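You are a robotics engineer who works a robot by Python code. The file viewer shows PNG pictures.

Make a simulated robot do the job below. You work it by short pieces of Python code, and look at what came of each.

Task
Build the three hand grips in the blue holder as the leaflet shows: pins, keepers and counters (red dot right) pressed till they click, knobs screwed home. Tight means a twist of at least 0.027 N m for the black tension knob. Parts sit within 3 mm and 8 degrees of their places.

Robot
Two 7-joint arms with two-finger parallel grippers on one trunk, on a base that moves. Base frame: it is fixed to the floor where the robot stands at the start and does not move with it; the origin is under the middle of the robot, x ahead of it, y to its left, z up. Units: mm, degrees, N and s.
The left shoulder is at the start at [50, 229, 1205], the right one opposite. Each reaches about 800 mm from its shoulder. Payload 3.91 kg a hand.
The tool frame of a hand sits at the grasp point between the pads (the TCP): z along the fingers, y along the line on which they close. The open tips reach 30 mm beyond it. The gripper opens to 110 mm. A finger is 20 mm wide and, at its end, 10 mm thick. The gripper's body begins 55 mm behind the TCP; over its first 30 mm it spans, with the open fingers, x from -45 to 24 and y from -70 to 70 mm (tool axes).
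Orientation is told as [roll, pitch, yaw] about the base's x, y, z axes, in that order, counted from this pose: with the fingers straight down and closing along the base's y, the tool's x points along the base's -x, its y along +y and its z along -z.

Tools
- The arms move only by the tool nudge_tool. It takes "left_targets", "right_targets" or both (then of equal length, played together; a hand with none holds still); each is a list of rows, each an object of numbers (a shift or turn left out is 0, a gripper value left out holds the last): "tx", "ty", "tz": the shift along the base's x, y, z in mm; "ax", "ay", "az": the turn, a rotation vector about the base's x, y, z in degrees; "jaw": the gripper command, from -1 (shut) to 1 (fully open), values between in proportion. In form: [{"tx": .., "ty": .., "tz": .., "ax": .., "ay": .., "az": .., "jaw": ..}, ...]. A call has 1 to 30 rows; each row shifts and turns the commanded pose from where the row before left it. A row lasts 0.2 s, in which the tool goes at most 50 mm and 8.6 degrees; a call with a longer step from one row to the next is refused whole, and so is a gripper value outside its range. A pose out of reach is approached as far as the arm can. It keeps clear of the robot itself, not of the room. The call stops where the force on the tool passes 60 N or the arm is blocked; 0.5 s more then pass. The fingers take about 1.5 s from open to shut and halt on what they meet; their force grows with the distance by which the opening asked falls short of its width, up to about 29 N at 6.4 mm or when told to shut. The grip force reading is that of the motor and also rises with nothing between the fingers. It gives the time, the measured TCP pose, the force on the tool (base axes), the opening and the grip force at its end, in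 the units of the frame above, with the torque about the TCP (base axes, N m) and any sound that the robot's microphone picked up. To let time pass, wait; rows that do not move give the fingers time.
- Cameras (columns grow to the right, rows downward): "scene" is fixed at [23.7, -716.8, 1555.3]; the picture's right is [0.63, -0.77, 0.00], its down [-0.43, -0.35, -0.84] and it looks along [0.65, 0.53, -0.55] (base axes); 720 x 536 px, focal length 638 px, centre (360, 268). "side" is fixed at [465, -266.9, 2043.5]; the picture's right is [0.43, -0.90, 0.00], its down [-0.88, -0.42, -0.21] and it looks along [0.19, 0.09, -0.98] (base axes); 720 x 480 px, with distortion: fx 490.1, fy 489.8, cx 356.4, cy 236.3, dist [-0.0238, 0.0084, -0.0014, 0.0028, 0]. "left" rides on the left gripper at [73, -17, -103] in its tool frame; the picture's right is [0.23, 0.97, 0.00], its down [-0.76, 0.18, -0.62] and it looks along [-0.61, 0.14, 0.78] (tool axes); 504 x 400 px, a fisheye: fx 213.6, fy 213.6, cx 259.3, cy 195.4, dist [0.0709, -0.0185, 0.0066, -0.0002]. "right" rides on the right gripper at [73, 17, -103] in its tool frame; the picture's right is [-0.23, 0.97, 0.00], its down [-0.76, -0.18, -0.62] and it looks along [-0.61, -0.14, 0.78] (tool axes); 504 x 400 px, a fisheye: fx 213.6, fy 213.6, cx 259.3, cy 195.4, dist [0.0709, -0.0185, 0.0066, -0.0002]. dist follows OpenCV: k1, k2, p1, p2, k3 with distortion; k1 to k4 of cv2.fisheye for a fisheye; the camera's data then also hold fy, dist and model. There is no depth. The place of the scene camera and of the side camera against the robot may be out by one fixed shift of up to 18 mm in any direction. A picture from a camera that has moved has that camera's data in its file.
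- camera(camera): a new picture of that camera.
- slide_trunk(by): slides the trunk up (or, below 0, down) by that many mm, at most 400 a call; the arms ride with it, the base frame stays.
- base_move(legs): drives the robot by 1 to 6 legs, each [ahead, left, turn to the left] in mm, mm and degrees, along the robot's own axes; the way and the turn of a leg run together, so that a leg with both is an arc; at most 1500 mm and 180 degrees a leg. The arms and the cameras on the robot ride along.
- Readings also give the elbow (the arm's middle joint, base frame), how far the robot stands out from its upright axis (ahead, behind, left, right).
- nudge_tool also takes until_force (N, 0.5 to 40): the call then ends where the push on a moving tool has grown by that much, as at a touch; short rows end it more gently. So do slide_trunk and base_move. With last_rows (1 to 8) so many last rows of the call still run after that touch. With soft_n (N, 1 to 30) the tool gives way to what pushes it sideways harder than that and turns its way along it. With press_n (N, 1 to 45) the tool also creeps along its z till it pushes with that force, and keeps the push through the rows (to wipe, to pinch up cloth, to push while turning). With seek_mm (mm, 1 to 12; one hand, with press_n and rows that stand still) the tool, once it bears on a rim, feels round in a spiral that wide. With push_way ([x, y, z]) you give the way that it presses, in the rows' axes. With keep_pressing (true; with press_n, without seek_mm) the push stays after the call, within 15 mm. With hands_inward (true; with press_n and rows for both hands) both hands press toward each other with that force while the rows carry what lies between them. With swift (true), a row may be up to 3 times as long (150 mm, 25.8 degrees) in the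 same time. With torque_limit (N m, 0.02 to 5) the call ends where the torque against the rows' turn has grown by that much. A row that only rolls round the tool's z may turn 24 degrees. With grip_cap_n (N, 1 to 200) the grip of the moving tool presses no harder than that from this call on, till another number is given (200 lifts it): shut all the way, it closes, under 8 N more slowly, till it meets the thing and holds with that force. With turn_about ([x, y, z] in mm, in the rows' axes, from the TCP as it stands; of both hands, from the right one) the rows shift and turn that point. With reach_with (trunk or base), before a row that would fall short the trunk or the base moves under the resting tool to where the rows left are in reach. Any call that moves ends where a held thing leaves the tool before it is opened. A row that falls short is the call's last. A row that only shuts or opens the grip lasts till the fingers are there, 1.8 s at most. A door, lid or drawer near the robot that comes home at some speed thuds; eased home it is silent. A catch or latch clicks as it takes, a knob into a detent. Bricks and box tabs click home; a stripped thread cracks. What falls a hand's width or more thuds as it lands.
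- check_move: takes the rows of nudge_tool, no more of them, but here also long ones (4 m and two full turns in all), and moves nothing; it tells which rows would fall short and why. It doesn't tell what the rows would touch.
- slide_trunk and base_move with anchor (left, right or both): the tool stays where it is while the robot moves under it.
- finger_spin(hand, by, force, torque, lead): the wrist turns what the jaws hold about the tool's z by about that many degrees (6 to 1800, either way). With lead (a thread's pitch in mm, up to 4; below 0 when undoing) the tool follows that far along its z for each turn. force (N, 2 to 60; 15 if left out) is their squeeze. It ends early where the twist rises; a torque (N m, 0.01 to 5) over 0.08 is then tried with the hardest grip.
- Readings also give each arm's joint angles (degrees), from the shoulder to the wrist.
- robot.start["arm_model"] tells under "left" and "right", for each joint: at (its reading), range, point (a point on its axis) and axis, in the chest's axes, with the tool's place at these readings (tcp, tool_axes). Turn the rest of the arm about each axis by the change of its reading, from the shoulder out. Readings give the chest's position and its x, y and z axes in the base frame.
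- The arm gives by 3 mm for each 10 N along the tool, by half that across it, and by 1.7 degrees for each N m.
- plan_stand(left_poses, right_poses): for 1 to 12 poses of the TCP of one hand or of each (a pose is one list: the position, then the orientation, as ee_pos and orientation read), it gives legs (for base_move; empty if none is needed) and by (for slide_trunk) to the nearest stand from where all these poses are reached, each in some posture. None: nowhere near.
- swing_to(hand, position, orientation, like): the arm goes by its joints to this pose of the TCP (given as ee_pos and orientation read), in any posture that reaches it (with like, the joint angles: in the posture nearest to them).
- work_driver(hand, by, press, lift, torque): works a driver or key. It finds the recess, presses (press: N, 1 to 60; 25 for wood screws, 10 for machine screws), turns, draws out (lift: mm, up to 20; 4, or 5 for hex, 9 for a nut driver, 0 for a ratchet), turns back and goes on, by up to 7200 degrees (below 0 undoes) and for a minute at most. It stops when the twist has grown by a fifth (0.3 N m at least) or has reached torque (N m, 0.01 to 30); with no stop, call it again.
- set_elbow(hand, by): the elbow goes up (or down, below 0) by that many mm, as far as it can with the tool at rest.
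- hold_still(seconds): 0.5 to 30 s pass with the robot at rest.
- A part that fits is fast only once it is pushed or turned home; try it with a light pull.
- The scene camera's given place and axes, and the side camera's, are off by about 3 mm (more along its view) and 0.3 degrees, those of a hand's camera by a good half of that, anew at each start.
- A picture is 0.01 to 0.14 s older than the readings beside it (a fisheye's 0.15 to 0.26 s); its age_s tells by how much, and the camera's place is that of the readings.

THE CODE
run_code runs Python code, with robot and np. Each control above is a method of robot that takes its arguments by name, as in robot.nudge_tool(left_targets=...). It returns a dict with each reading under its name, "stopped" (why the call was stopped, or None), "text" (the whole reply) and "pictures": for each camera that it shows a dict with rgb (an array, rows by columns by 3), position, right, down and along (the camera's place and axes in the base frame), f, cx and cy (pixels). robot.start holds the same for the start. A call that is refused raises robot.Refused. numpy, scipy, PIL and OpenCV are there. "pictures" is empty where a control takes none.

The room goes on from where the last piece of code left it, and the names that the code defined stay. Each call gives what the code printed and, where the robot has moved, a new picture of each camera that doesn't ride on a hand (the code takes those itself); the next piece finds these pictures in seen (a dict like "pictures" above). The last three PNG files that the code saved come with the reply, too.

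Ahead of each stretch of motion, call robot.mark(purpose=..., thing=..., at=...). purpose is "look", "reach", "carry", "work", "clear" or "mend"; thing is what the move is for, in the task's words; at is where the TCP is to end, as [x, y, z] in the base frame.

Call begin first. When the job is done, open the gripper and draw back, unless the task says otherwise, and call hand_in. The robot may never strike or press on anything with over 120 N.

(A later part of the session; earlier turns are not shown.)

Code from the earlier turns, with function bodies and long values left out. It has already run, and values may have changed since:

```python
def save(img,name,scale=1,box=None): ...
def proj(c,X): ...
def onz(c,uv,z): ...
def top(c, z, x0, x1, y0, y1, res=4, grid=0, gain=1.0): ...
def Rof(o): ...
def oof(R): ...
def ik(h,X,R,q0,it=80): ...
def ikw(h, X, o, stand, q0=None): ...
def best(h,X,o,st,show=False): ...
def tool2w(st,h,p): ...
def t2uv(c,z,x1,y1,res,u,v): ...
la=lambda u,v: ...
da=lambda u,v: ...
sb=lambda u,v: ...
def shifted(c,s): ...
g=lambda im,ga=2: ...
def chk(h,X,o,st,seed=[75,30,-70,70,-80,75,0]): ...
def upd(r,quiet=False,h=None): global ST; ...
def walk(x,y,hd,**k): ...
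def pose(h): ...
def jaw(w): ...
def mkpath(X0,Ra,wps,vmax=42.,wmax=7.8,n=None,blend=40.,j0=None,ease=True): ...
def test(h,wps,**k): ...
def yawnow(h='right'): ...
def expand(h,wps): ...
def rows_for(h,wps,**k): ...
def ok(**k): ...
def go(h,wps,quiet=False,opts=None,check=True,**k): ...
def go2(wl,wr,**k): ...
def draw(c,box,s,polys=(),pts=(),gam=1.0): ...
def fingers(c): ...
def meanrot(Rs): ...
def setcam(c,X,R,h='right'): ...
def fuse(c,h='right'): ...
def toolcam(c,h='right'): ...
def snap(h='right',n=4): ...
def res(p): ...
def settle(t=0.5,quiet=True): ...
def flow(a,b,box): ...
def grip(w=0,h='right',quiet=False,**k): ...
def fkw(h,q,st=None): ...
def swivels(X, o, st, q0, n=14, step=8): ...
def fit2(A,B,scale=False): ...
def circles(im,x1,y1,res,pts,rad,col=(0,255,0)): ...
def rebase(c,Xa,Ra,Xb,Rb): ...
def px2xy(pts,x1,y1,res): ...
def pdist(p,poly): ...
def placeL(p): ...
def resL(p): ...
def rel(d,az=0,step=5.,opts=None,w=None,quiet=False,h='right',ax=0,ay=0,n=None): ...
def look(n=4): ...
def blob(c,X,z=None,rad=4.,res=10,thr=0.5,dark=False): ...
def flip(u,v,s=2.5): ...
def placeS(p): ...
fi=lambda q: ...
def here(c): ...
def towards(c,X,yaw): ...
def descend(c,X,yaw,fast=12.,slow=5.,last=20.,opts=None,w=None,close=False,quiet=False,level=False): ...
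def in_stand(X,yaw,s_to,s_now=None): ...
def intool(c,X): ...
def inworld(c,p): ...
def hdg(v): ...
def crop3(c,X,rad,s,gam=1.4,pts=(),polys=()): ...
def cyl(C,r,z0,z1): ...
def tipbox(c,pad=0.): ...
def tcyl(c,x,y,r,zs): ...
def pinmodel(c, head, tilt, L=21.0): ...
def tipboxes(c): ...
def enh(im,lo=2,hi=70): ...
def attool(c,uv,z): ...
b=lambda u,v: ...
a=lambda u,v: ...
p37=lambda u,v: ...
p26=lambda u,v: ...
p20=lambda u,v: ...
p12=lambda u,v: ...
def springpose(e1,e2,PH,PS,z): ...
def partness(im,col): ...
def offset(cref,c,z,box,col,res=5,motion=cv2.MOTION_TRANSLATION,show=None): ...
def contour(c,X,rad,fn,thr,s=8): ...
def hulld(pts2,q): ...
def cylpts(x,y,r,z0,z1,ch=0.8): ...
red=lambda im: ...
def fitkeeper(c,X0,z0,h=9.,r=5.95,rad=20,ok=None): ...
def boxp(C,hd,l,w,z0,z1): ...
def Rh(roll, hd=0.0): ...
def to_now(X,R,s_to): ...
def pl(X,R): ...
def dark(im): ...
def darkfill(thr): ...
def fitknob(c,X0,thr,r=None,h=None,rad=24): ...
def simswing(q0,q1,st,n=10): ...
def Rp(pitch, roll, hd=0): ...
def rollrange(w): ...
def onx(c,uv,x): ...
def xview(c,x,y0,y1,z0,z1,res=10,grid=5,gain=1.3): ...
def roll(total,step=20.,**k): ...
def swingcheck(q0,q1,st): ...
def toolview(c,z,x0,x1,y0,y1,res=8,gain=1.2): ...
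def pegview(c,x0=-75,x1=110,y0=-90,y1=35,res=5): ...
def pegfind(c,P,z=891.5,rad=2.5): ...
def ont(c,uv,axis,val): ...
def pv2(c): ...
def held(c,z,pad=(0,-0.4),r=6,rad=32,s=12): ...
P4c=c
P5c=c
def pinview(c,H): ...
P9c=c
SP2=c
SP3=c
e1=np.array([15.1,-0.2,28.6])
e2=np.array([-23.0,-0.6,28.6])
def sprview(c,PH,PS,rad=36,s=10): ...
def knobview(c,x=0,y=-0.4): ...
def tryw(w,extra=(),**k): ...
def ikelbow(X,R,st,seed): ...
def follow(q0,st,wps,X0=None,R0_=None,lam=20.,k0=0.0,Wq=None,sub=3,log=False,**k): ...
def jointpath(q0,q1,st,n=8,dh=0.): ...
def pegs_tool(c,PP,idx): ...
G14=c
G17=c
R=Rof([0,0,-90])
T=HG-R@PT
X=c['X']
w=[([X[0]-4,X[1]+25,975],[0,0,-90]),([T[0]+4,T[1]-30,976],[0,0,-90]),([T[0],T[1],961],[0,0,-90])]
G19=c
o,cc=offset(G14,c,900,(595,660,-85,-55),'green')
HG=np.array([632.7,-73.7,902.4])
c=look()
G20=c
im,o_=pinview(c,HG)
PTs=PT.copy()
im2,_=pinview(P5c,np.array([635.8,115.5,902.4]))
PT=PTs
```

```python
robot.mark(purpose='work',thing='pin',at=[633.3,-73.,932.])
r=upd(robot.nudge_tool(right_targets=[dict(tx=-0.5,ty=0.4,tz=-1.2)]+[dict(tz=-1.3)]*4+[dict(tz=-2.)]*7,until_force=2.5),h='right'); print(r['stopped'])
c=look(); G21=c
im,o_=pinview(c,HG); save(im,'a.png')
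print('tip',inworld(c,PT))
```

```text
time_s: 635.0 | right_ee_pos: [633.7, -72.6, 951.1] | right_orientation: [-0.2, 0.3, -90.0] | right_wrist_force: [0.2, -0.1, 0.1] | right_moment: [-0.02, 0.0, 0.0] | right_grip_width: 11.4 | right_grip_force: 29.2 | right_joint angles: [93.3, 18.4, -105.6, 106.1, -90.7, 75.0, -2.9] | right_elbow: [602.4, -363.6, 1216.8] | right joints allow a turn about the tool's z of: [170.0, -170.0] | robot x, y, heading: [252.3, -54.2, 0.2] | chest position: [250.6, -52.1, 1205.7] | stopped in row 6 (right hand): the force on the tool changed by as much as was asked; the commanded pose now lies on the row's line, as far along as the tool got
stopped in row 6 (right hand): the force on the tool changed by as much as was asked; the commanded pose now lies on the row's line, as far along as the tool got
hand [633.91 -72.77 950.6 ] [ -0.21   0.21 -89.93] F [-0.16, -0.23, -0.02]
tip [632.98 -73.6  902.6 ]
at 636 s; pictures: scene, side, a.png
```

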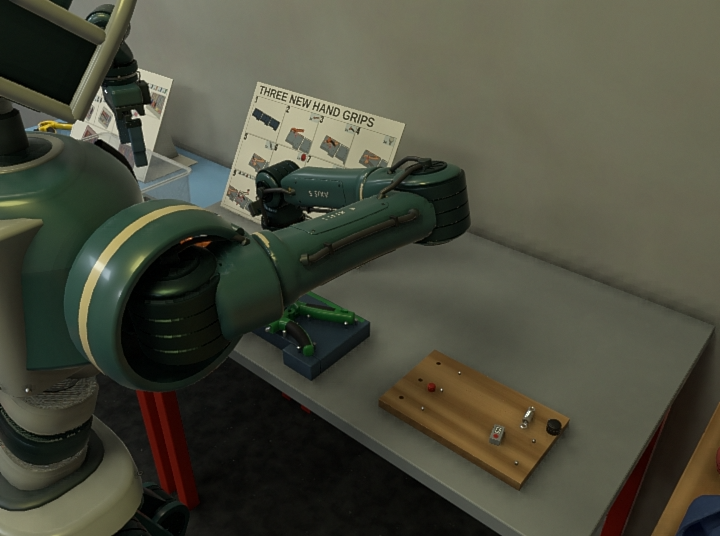

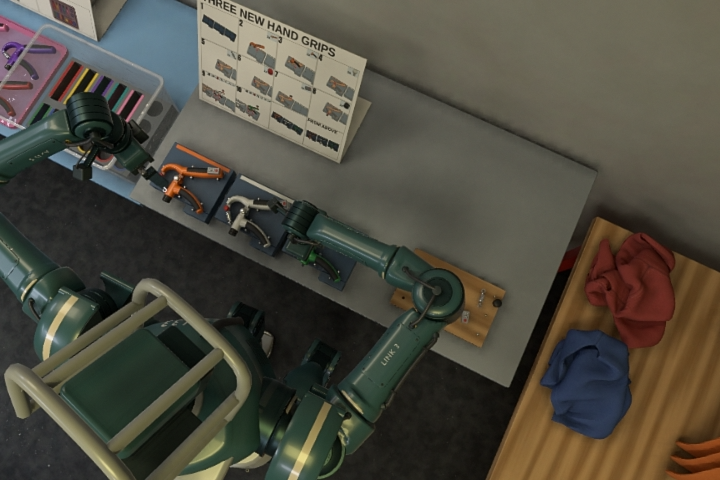

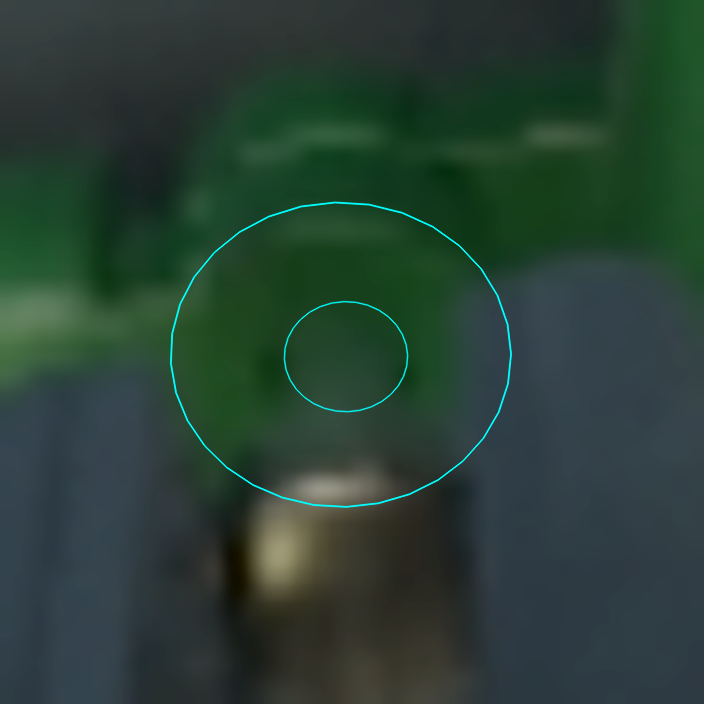

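```python
print(offset(G20,G21,897,(590,625,-78,-45),'green',show='b.png'))
print(offset(G20,G21,893,(615,670,-60,-15),'green'))
print(offset(G19,G20,893,(615,670,-60,-15),'green'))
print(offset(G14,G20,893,(615,670,-60,-15),'green'))
ims=[]
for cc_ in (G19,G20,G21):
    im=top(cc_,902.4,618,648,-88,-58,res=16,grid=5,gain=2.0); im=circles(im,648,-58,16,[HG],8.3); im=circles(im,648,-58,16,[HG],3.3); ims.append(im)
save(np.hstack(ims),'a.png')
```

```text
(array([-0.26, -0.01], dtype=float32), 0.956)
(array([ 0.47, -0.3 ], dtype=float32), 0.999)
(array([-0.02, -0.31], dtype=float32), 0.998)
(array([-0.64,  0.3 ], dtype=float32), 0.97)
at 636 s; pictures: b.png, a.png
```

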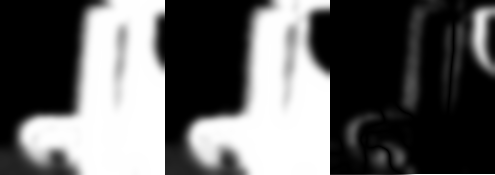

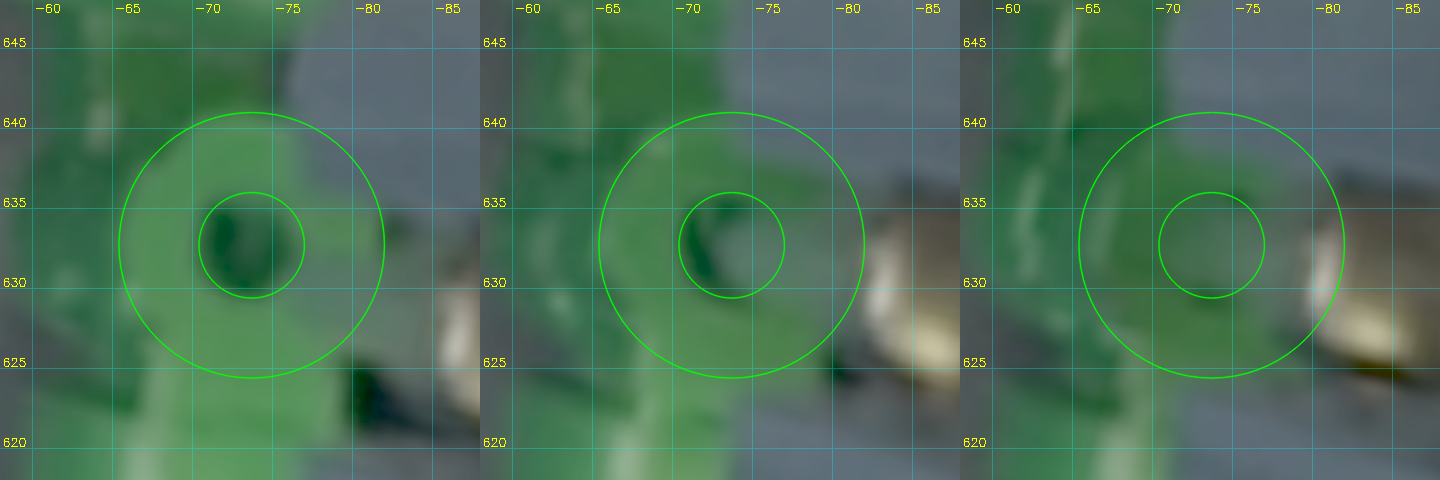

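```python
r=upd(robot.nudge_tool(right_targets=[dict(tx=-0.3,ty=-0.8),dict(tz=-0.8)]+[dict(tz=-1.2)]*3+[dict(tz=-2.)]*7,until_force=3),h='right'); print(r['stopped'])
c=look(); G22=c
im,o_=pinview(c,HG); save(im,'a.png')
print('tip',inworld(c,PT))
print(offset(G20,G22,893,(615,670,-60,-15),'green'))
```

```text
time_s: 637.7 | right_ee_pos: [634.5, -74.3, 941.6] | right_orientation: [-0.2, 0.3, -90.0] | right_wrist_force: [-0.8, 0.5, -1.0] | right_moment: [-0.02, 0.0, 0.02] | right_grip_width: 11.4 | right_grip_force: 29.3 | right_joint angles: [92.6, 18.5, -106.1, 105.9, -91.7, 74.4, -2.9] | right_elbow: [602.0, -361.6, 1213.2] | right joints allow a turn about the tool's z of: [170.0, -170.0] | robot x, y, heading: [252.3, -54.2, 0.2] | chest position: [250.7, -52.1, 1205.7] | stopped in row 8 (right hand): the force on the tool changed by as much as was asked; the commanded pose now lies on the row's line, as far along as the tool got
stopped in row 8 (right hand): the force on the tool changed by as much as was asked; the commanded pose now lies on the row's line, as far along as the tool got
hand [634.21 -74.1  942.06] [ -0.23   0.28 -89.98] F [0.33, -0.24, -1.0]
tip [633.27 -74.87 894.06]
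(array([1.55, 0.09], dtype=float32), 0.998)
at 638 s; pictures: scene, side, a.png
```

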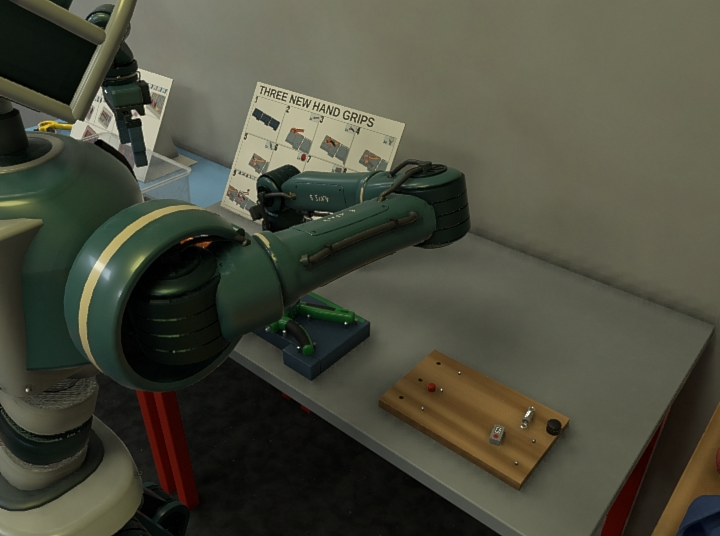

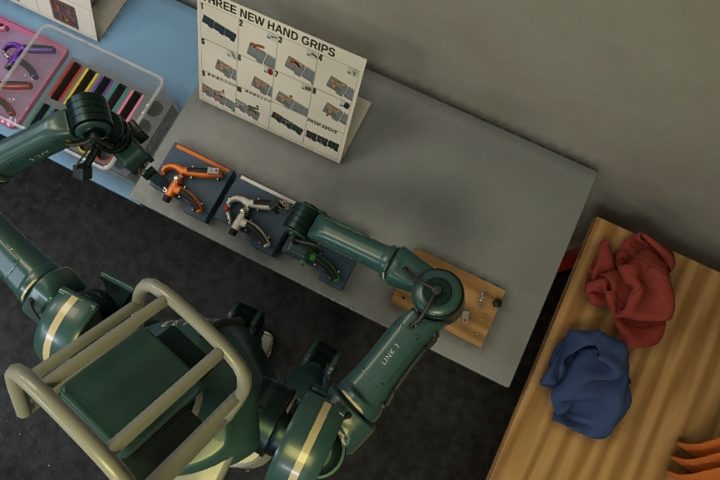

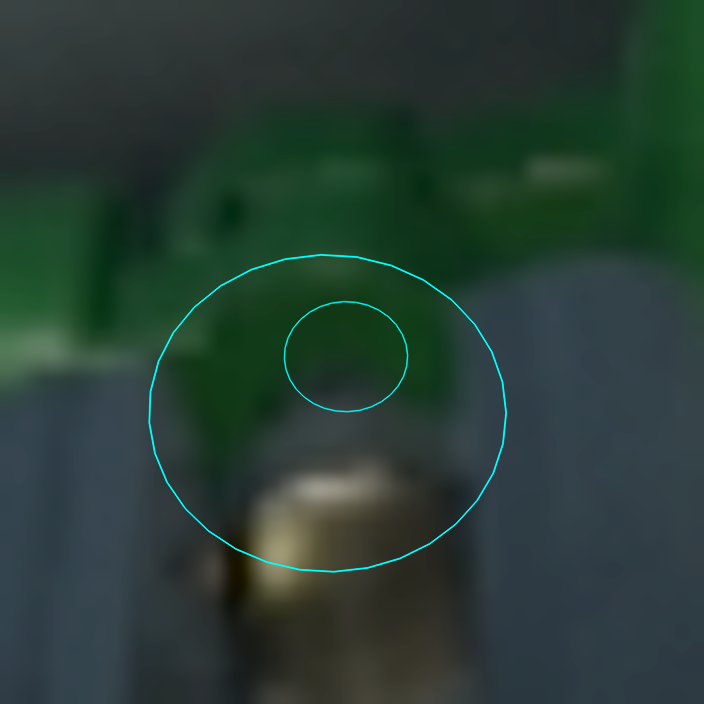

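```python
r=upd(robot.nudge_tool(right_targets=[dict(tz=0.)]*3,press_n=18,seek_mm=2.5),h='right'); print(r['stopped'])
c=look(); G23=c
im,o_=pinview(c,HG); save(im,'a.png')
print('tip',inworld(c,PT))
save(c['rgb'],'b.png',2)
```

```text
time_s: 655.7 | right_ee_pos: [631.2, -76.5, 933.2] | right_orientation: [0.1, 0.6, -91.0] | right_wrist_force: [1.3, 5.1, 7.8] | right_mean force: [0.1, 0.21, 7.64] | right_moment: [0.14, -0.12, 0.08] | right_grip_width: 11.3 | right_grip_force: 29.1 | right_joint angles: [90.7, 19.3, -106.1, 106.6, -93.9, 74.0, -1.4] | right_elbow: [598.4, -366.0, 1204.5] | right joints allow a turn about the tool's z of: [170.0, -170.0] | the right tool went since the first touch: [-2.3, -2.3, -4.4] | robot x, y, heading: [252.3, -54.1, 0.2] | chest position: [250.3, -51.6, 1205.8]
None
hand [631.38 -75.75 933.23] [ -0.18   0.62 -91.21] F [1.06, 4.87, 7.61]
tip [630.47 -76.21 885.23]
at 656 s; pictures: scene, side, a.png, b.png
```

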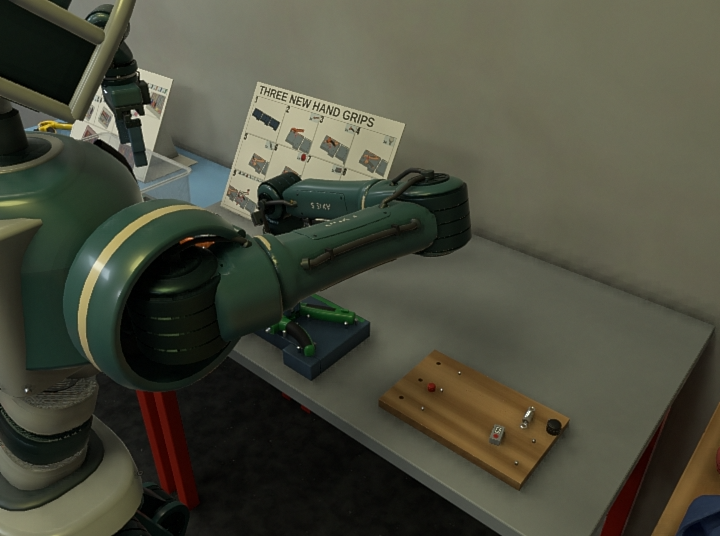

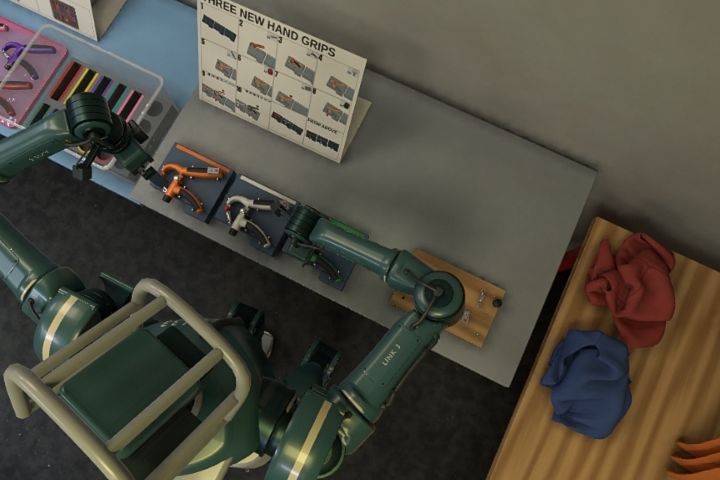

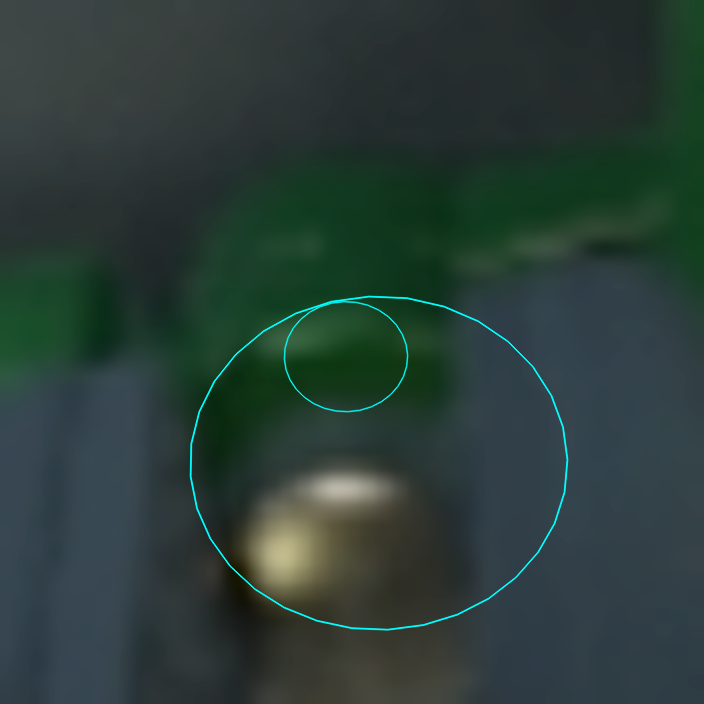

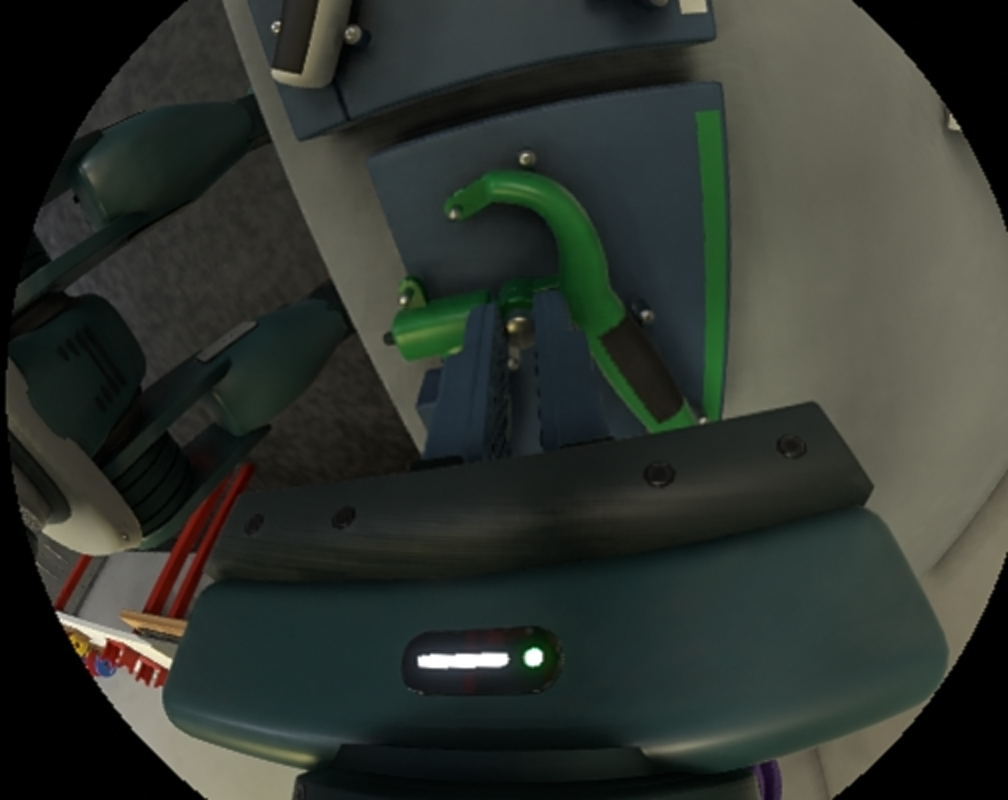

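```python
print(r['text'][-600:])
robot.mark(purpose='mend',thing='pin',at=[633.,-73.5,936.])
r=upd(robot.nudge_tool(right_targets=[dict(tx=1.2,ty=2.2,tz=1.2),dict(tx=0.5,ty=0.8,tz=1.0),dict(jaw=jaw(17)),dict(tz=2.8)]),h='right'); print(r['stopped'])
c=look(); G24=c
im,o_=pinview(c,HG)
im2,o_=pinview(P9c,np.array([635.8,115.5,902.4]))
save(np.hstack([im,im2]),'a.png')
save(top(c,893,570,700,-170,0,res=6,grid=10,gain=1.3),'b.png')
```

```text
8]
right_mean force: [0.1, 0.21, 7.64]
right_moment: [0.14, -0.12, 0.08]
right_grip_width: 11.3
right_grip_force: 29.1
right_joint angles: [90.7, 19.3, -106.1, 106.6, -93.9, 74.0, -1.4]
right_elbow: [598.4, -366.0, 1204.5]
right joints allow a turn about the tool's z of: [170.0, -170.0]
the right tool went since the first touch: [-2.3, -2.3, -4.4]
trunk travel left (down, up): [-425.0, 78.0]
robot x, y, heading: [252.3, -54.1, 0.2]
stands out: [436.0, 295.0, 588.0, 372.0]
chest position: [250.3, -51.6, 1205.8]
chest axes: [[1.0, -0.0017, 0.0004], [0.0017, 1.0, -0.0005], [-0.0004, 0.0005, 1.0]]
time_s: 657.6 | right_ee_pos: [632.8, -73.9, 934.5] | right_orientation: [-0.5, -0.1, -90.3] | right_wrist_force: [0.6, 0.4, -0.1] | right_moment: [-0.01, -0.01, 0.02] | right_grip_width: 17.2 | right_grip_force: 0.1 | right_joint angles: [91.0, 18.6, -105.8, 105.9, -93.0, 74.9, -2.3] | right_elbow: [599.3, -361.1, 1202.0] | right joints allow a turn about the tool's z of: [170.0, -170.0] | robot x, y, heading: [252.3, -54.2, 0.2] | chest position: [250.7, -52.2, 1205.7]
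None
hand [632.56 -74.61 934.88] [ -0.41  -0.11 -90.27] F [0.13, -0.34, 0.17]
at 658 s; pictures: scene, side, a.png, b.png
```

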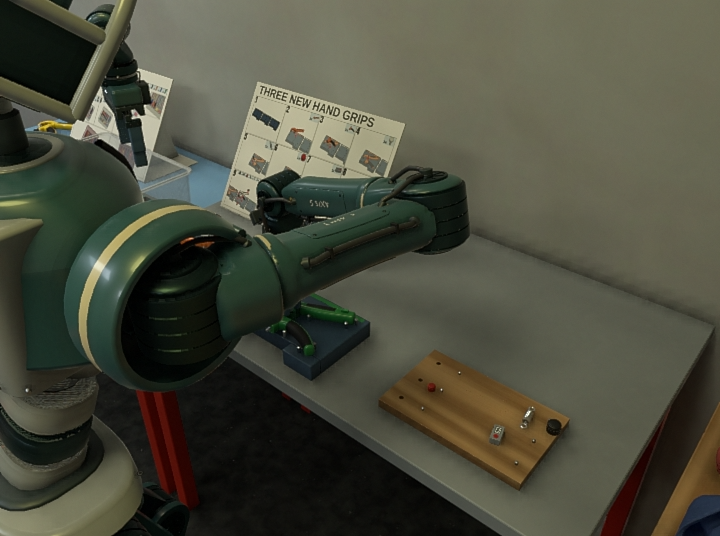

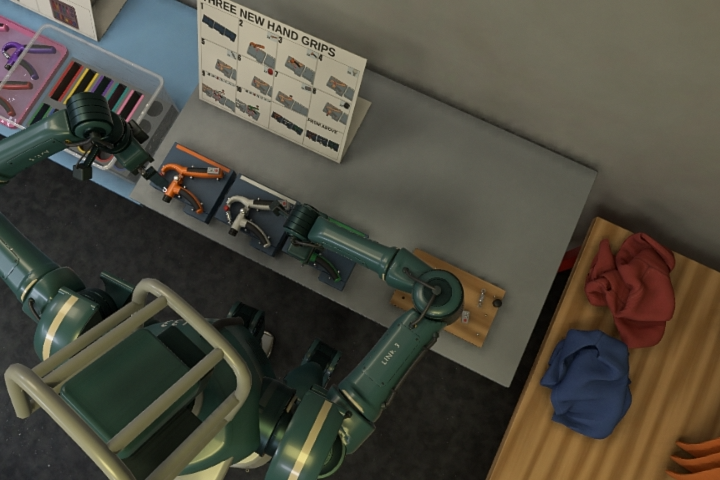

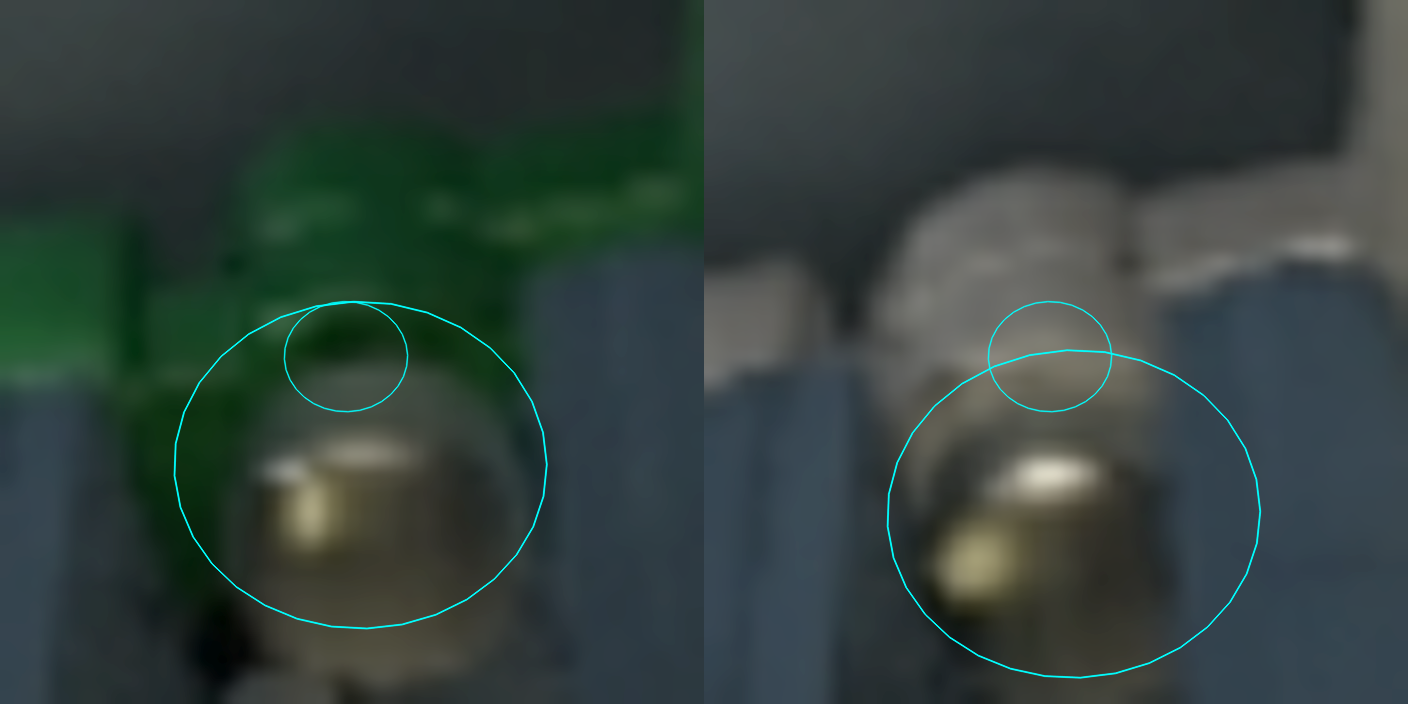

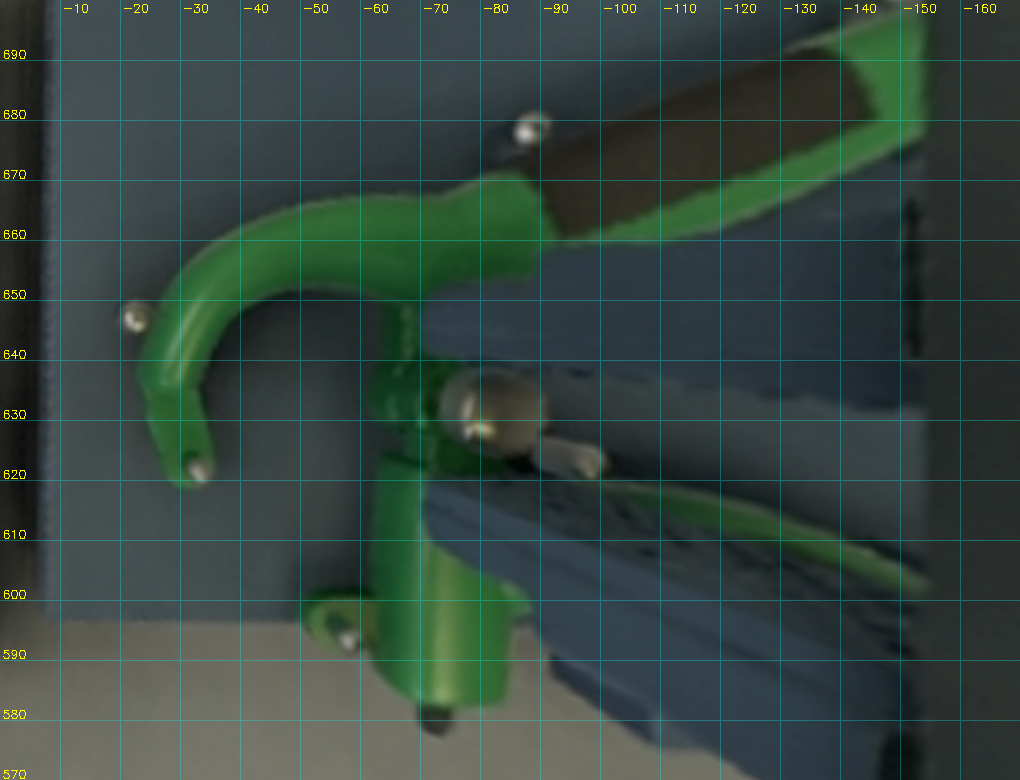

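```python
r=upd(robot.nudge_tool(right_targets=[dict(tx=0.8,ty=0.8,tz=1.7),dict(jaw=-1.)]),h='right')
c=snap(); print(c['X']); G25=c
robot.mark(purpose='work',thing='pin',at=[633.3,-73.7,934.])
r=upd(robot.nudge_tool(right_targets=[dict(tz=-1.)]*9,until_force=18),h='right'); print(r['stopped'])
c=look(); G26=c
im,o_=pinview(c,HG)
im2,o_=pinview(G25,HG)
save(np.hstack([im2,im]),'a.png')
```

```text
time_s: 658.7 | right_ee_pos: [633.3, -73.5, 936.1] | right_orientation: [-0.4, -0.1, -90.3] | right_wrist_force: [1.0, -0.8, -0.3] | right_moment: [0.01, -0.02, 0.01] | right_grip_width: 11.1 | right_grip_force: 29.5 | right_joint angles: [91.1, 18.5, -105.7, 105.7, -92.8, 75.0, -2.4] | right_elbow: [601.4, -363.2, 1205.6] | right joints allow a turn about the tool's z of: [170.0, -170.0] | robot x, y, heading: [252.3, -54.2, 0.2] | chest position: [250.7, -52.1, 1205.7]
[632.82 -74.32 936.05]
time_s: 660.7 | right_ee_pos: [631.5, -73.0, 934.3] | right_orientation: [-0.1, 0.0, -90.4] | right_wrist_force: [0.7, -0.8, 12.7] | right_moment: [0.01, 0.04, 0.04] | right_grip_width: 11.1 | right_grip_force: 29.4 | right_joint angles: [90.7, 18.4, -105.9, 105.5, -93.5, 74.7, -2.4] | right_elbow: [601.7, -361.6, 1200.6] | right joints allow a turn about the tool's z of: [170.0, -170.0] | robot x, y, heading: [252.3, -54.2, 0.2] | chest position: [250.4, -53.7, 1205.2] | heard: snap
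None
hand [632.14 -73.6  934.32] [ -0.1   -0.01 -90.35] F [0.1, -0.63, 12.62]
at 661 s; pictures: scene, side, a.png
```

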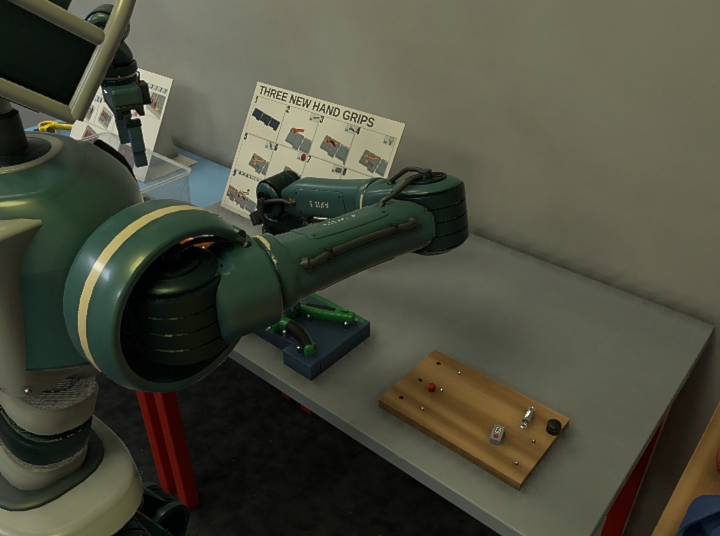

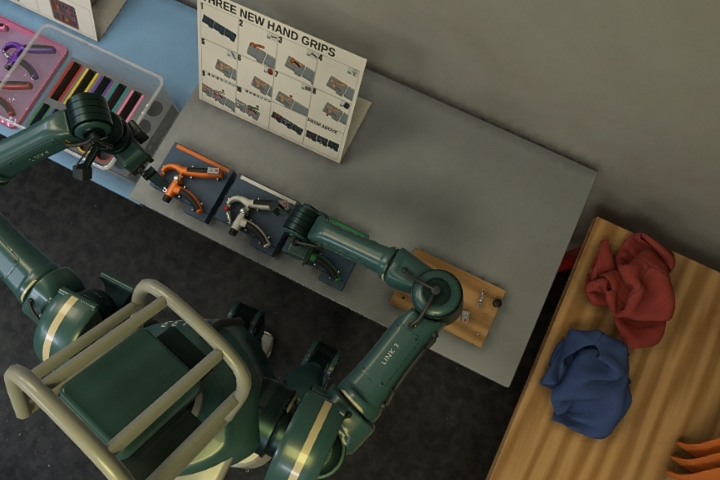

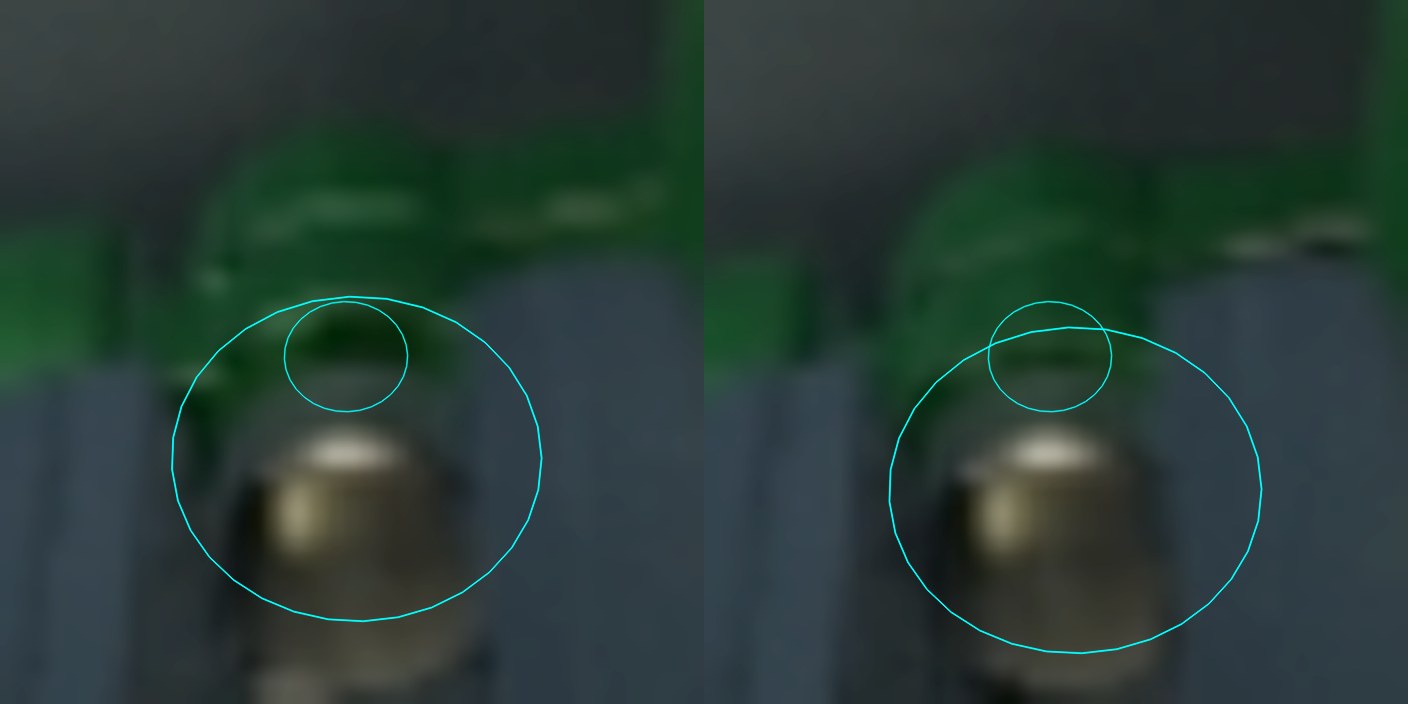

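```python
robot.mark(purpose='clear',thing='pin',at=[632.,-73.6,965.])
r=upd(robot.nudge_tool(right_targets=[dict(tz=3.),dict(tz=3.),dict(jaw=jaw(18))]),h='right')
c=snap(); G27=c; print(c['X'])
save(top(c,900,570,700,-170,0,res=6,grid=10,gain=1.3),'b.png')
X=c['X']
robot.mark(purpose='reach',thing='spring',at=[699.,-494.,897.6])
w=[([X[0],X[1],968],[0,0,-90.3]),([690,-455,965],[0,0,-165],20),([698,-494,930],[0,0,-172],20)]
r=go('right',w,vmax=38,blend=25)
c=look(); G28=c
save(toolview(c,c['X'][2]-868,-45,45,-40,40,10),'a.png')
for n in ['SP1','SP2','SP3','SP4','SP5','SP6','SP7']:
    if n in globals(): print(n,globals()[n]['X'],oof(globals()[n]['R']),globals()[n]['w'])
print(e1,e2)
```

```text
time_s: 662.2 | right_ee_pos: [630.9, -75.0, 933.6] | right_orientation: [-0.4, 0.0, -90.3] | right_wrist_force: [-3.8, 1.0, -0.7] | right_moment: [0.03, 0.11, -0.07] | right_grip_width: 17.4 | right_grip_force: 0.0 | right_joint angles: [90.7, 18.5, -105.9, 105.9, -93.3, 74.8, -2.1] | right_elbow: [601.7, -361.6, 1200.6] | right joints allow a turn about the tool's z of: [170.0, -170.0] | robot x, y, heading: [252.2, -54.2, 0.2] | chest position: [250.9, -53.5, 1205.0]
[631.37 -74.58 933.58]
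time_s: 665.4 | right_ee_pos: [696.5, -496.0, 928.7] | right_orientation: [0.0, -0.1, -171.9] | right_wrist_force: [-0.1, 0.7, 0.1] | right_moment: [0.02, 0.01, 0.0] | right_grip_width: 20.0 | right_grip_force: 0.1 | right_joint angles: [93.5, 71.4, -109.9, 90.8, -89.2, 73.4, 10.8] | right_elbow: [417.7, -570.8, 1203.3] | right joints allow a turn about the tool's z of: [160.0, -180.0] | robot x, y, heading: [252.3, -54.2, 0.2] | chest position: [251.3, -52.6, 1203.3]
hand [ 696.32 -495.41  929.45] [   0.09    0.05 -171.81] F [0.65, 0.04, 0.23]
SP1 [ 635.49 -429.47  935.79] [  -0.06    0.11 -179.95] 20.5
SP2 [ 638.58 -423.82  896.79] [  -0.      0.17 -174.19] 20.5
SP3 [ 639.54 -424.42  898.06] [  -0.06    0.07 -174.21] 10.2
SP4 [612.82 146.82 939.88] [  -0.03   -0.28 -137.27] 10.2
SP5 [613.73 148.98 931.97] [  -0.03   -0.34 -137.27] 10.2
SP6 [613.92 148.35 923.4 ] [  -0.08   -0.3  -137.27] 10.2
SP7 [613.53 148.15 918.07] [  -0.02   -0.34 -137.31] 10.2
[15.1 -0.2 28.6] [-23.   -0.6  28.6]
at 666 s; pictures: scene, side, b.png, a.png
```

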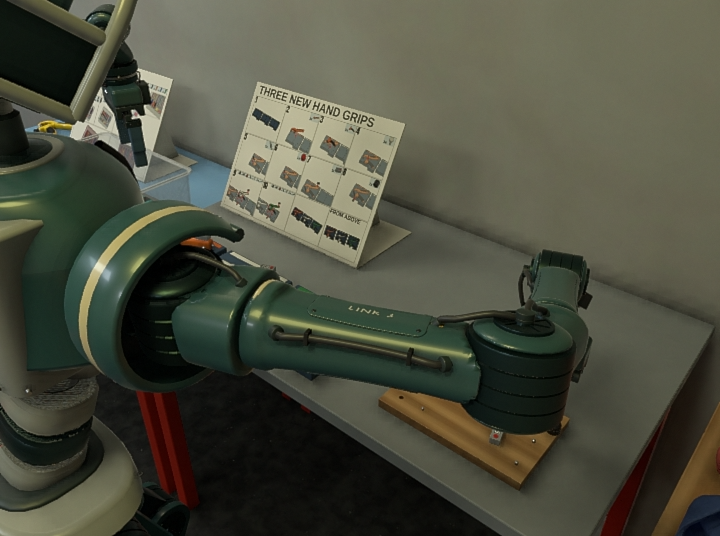

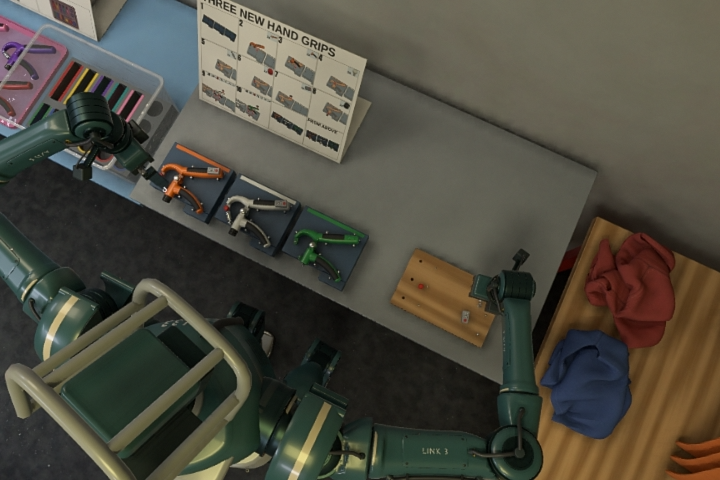

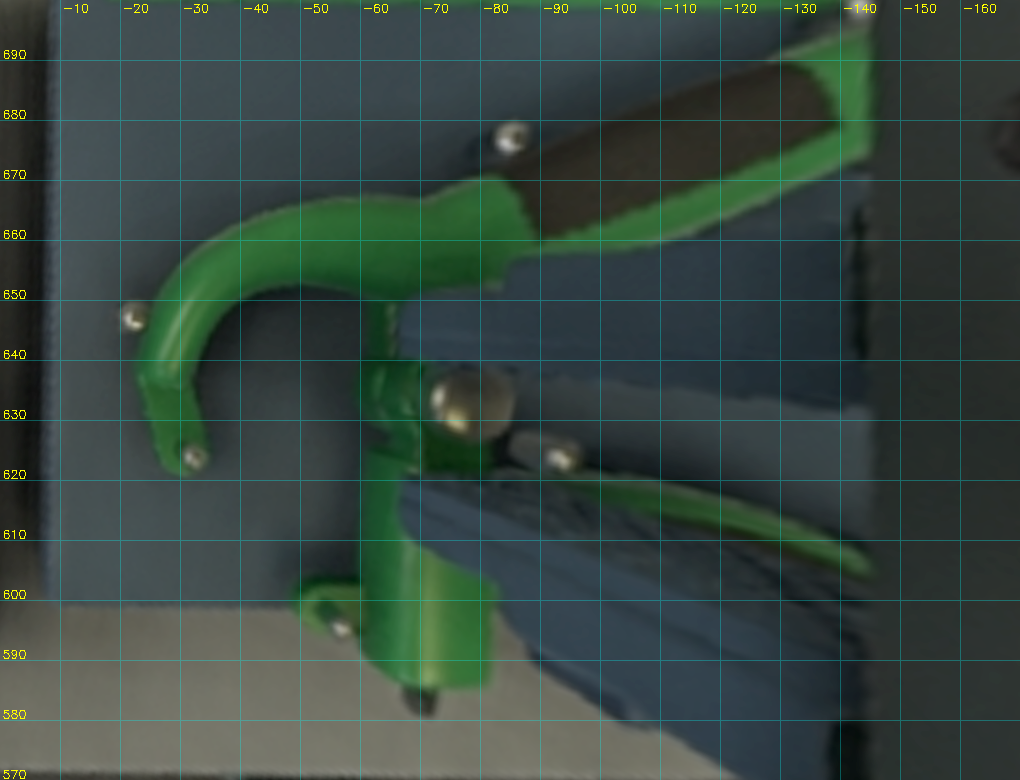

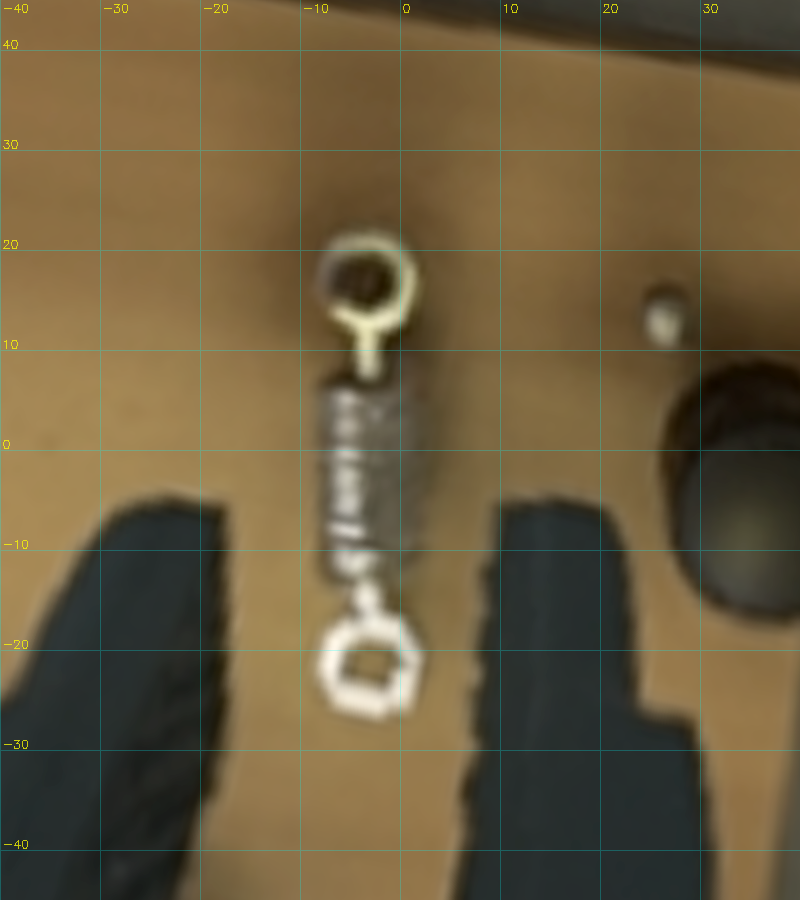

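```python
zt=c['X'][2]-868
a=onz(c,proj(c,inworld(c,[17.0,-3.3,zt])),869); b=onz(c,proj(c,inworld(c,[-21.5,-3.0,zt])),869)
yaw=hdg(a-b)-180; R=Rof([0,0,yaw]); T=(a+b)/2-R@[-3.5,-0.4,0]; T[2]=897.8; print(a,b,yaw,T,np.linalg.norm(a-b))
r=descend(c,T,yaw,fast=10,slow=5,last=10)
c=look(); G29=c
save(np.hstack([toolview(c,c['X'][2]-869,-35,30,-25,25,10),toolview(SP2,SP2['X'][2]-869,-35,30,-25,25,10),toolview(SP3,SP3['X'][2]-869,-35,30,-25,25,10)]),'a.png')
```

```text
[ 713.09 -489.88  869.  ] [ 675.27 -495.63  869.  ] -171.35465833567721 [ 697.7  -492.62  897.8 ] 38.249630821312486
time_s: 667.1 | right_ee_pos: [699.6, -491.3, 895.5] | right_orientation: [0.1, -0.1, -171.9] | right_wrist_force: [0.2, 0.4, 0.9] | right_moment: [0.0, -0.03, 0.01] | right_grip_width: 20.0 | right_grip_force: 0.0 | right_joint angles: [89.4, 68.9, -110.6, 88.2, -89.8, 68.8, 11.0] | right_elbow: [426.7, -562.7, 1195.9] | right joints allow a turn about the tool's z of: [160.0, -180.0] | robot x, y, heading: [252.3, -54.2, 0.2] | chest position: [251.4, -52.6, 1203.3]
hand [ 699.58 -491.37  896.99] [   0.18    0.06 -171.77] F [0.11, 0.22, -0.08]
at 668 s; pictures: scene, side, a.png
```

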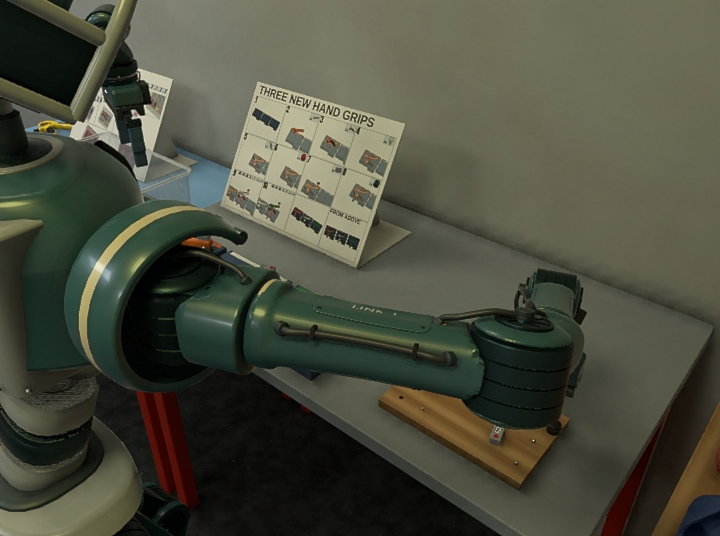

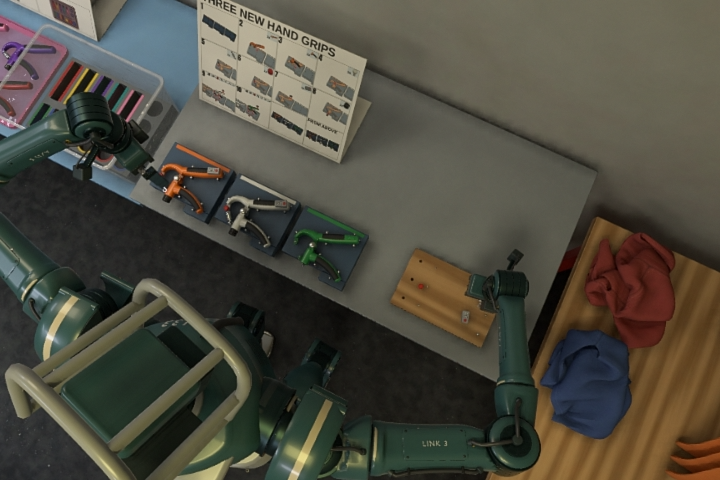

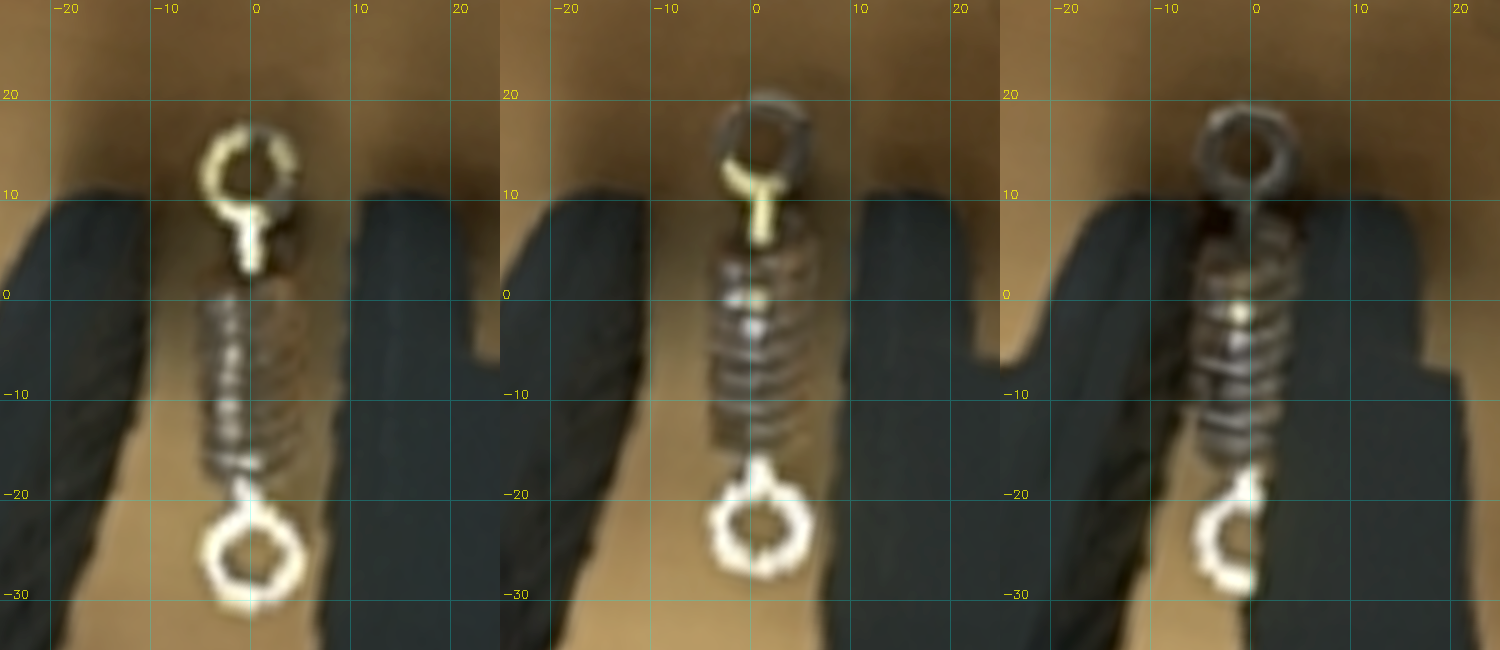

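```python
d=c['R']@np.array([-2.4,0.3,0])
r=upd(robot.nudge_tool(right_targets=[dict(tx=float(d[0]),ty=float(d[1]),tz=1.0),dict(tz=0.),dict(jaw=-1.)]),h='right')
c=look(); G30=c
save(np.hstack([toolview(c,c['X'][2]-869,-35,30,-25,25,10),toolview(SP3,SP3['X'][2]-869,-35,30,-25,25,10)]),'a.png')
```

```text
time_s: 668.6 | right_ee_pos: [696.8, -491.6, 897.9] | right_orientation: [0.2, 0.2, -171.4] | right_wrist_force: [0.1, -0.1, 0.5] | right_mean force: [0.02, 0.0, 0.01] | right_moment: [0.0, -0.01, -0.02] | right_grip_width: 9.9 | right_grip_force: 28.4 | right_joint angles: [89.5, 69.4, -110.6, 88.9, -90.0, 69.0, 10.8] | right_elbow: [425.8, -564.1, 1195.3] | right joints allow a turn about the tool's z of: [160.0, -180.0] | robot x, y, heading: [252.3, -54.2, 0.2] | chest position: [251.4, -52.6, 1203.3]
hand [ 696.61 -491.54  898.5 ] [   0.2     0.11 -171.37] F [-0.01, 0.07, -0.11]
at 669 s; pictures: scene, side, a.png
```

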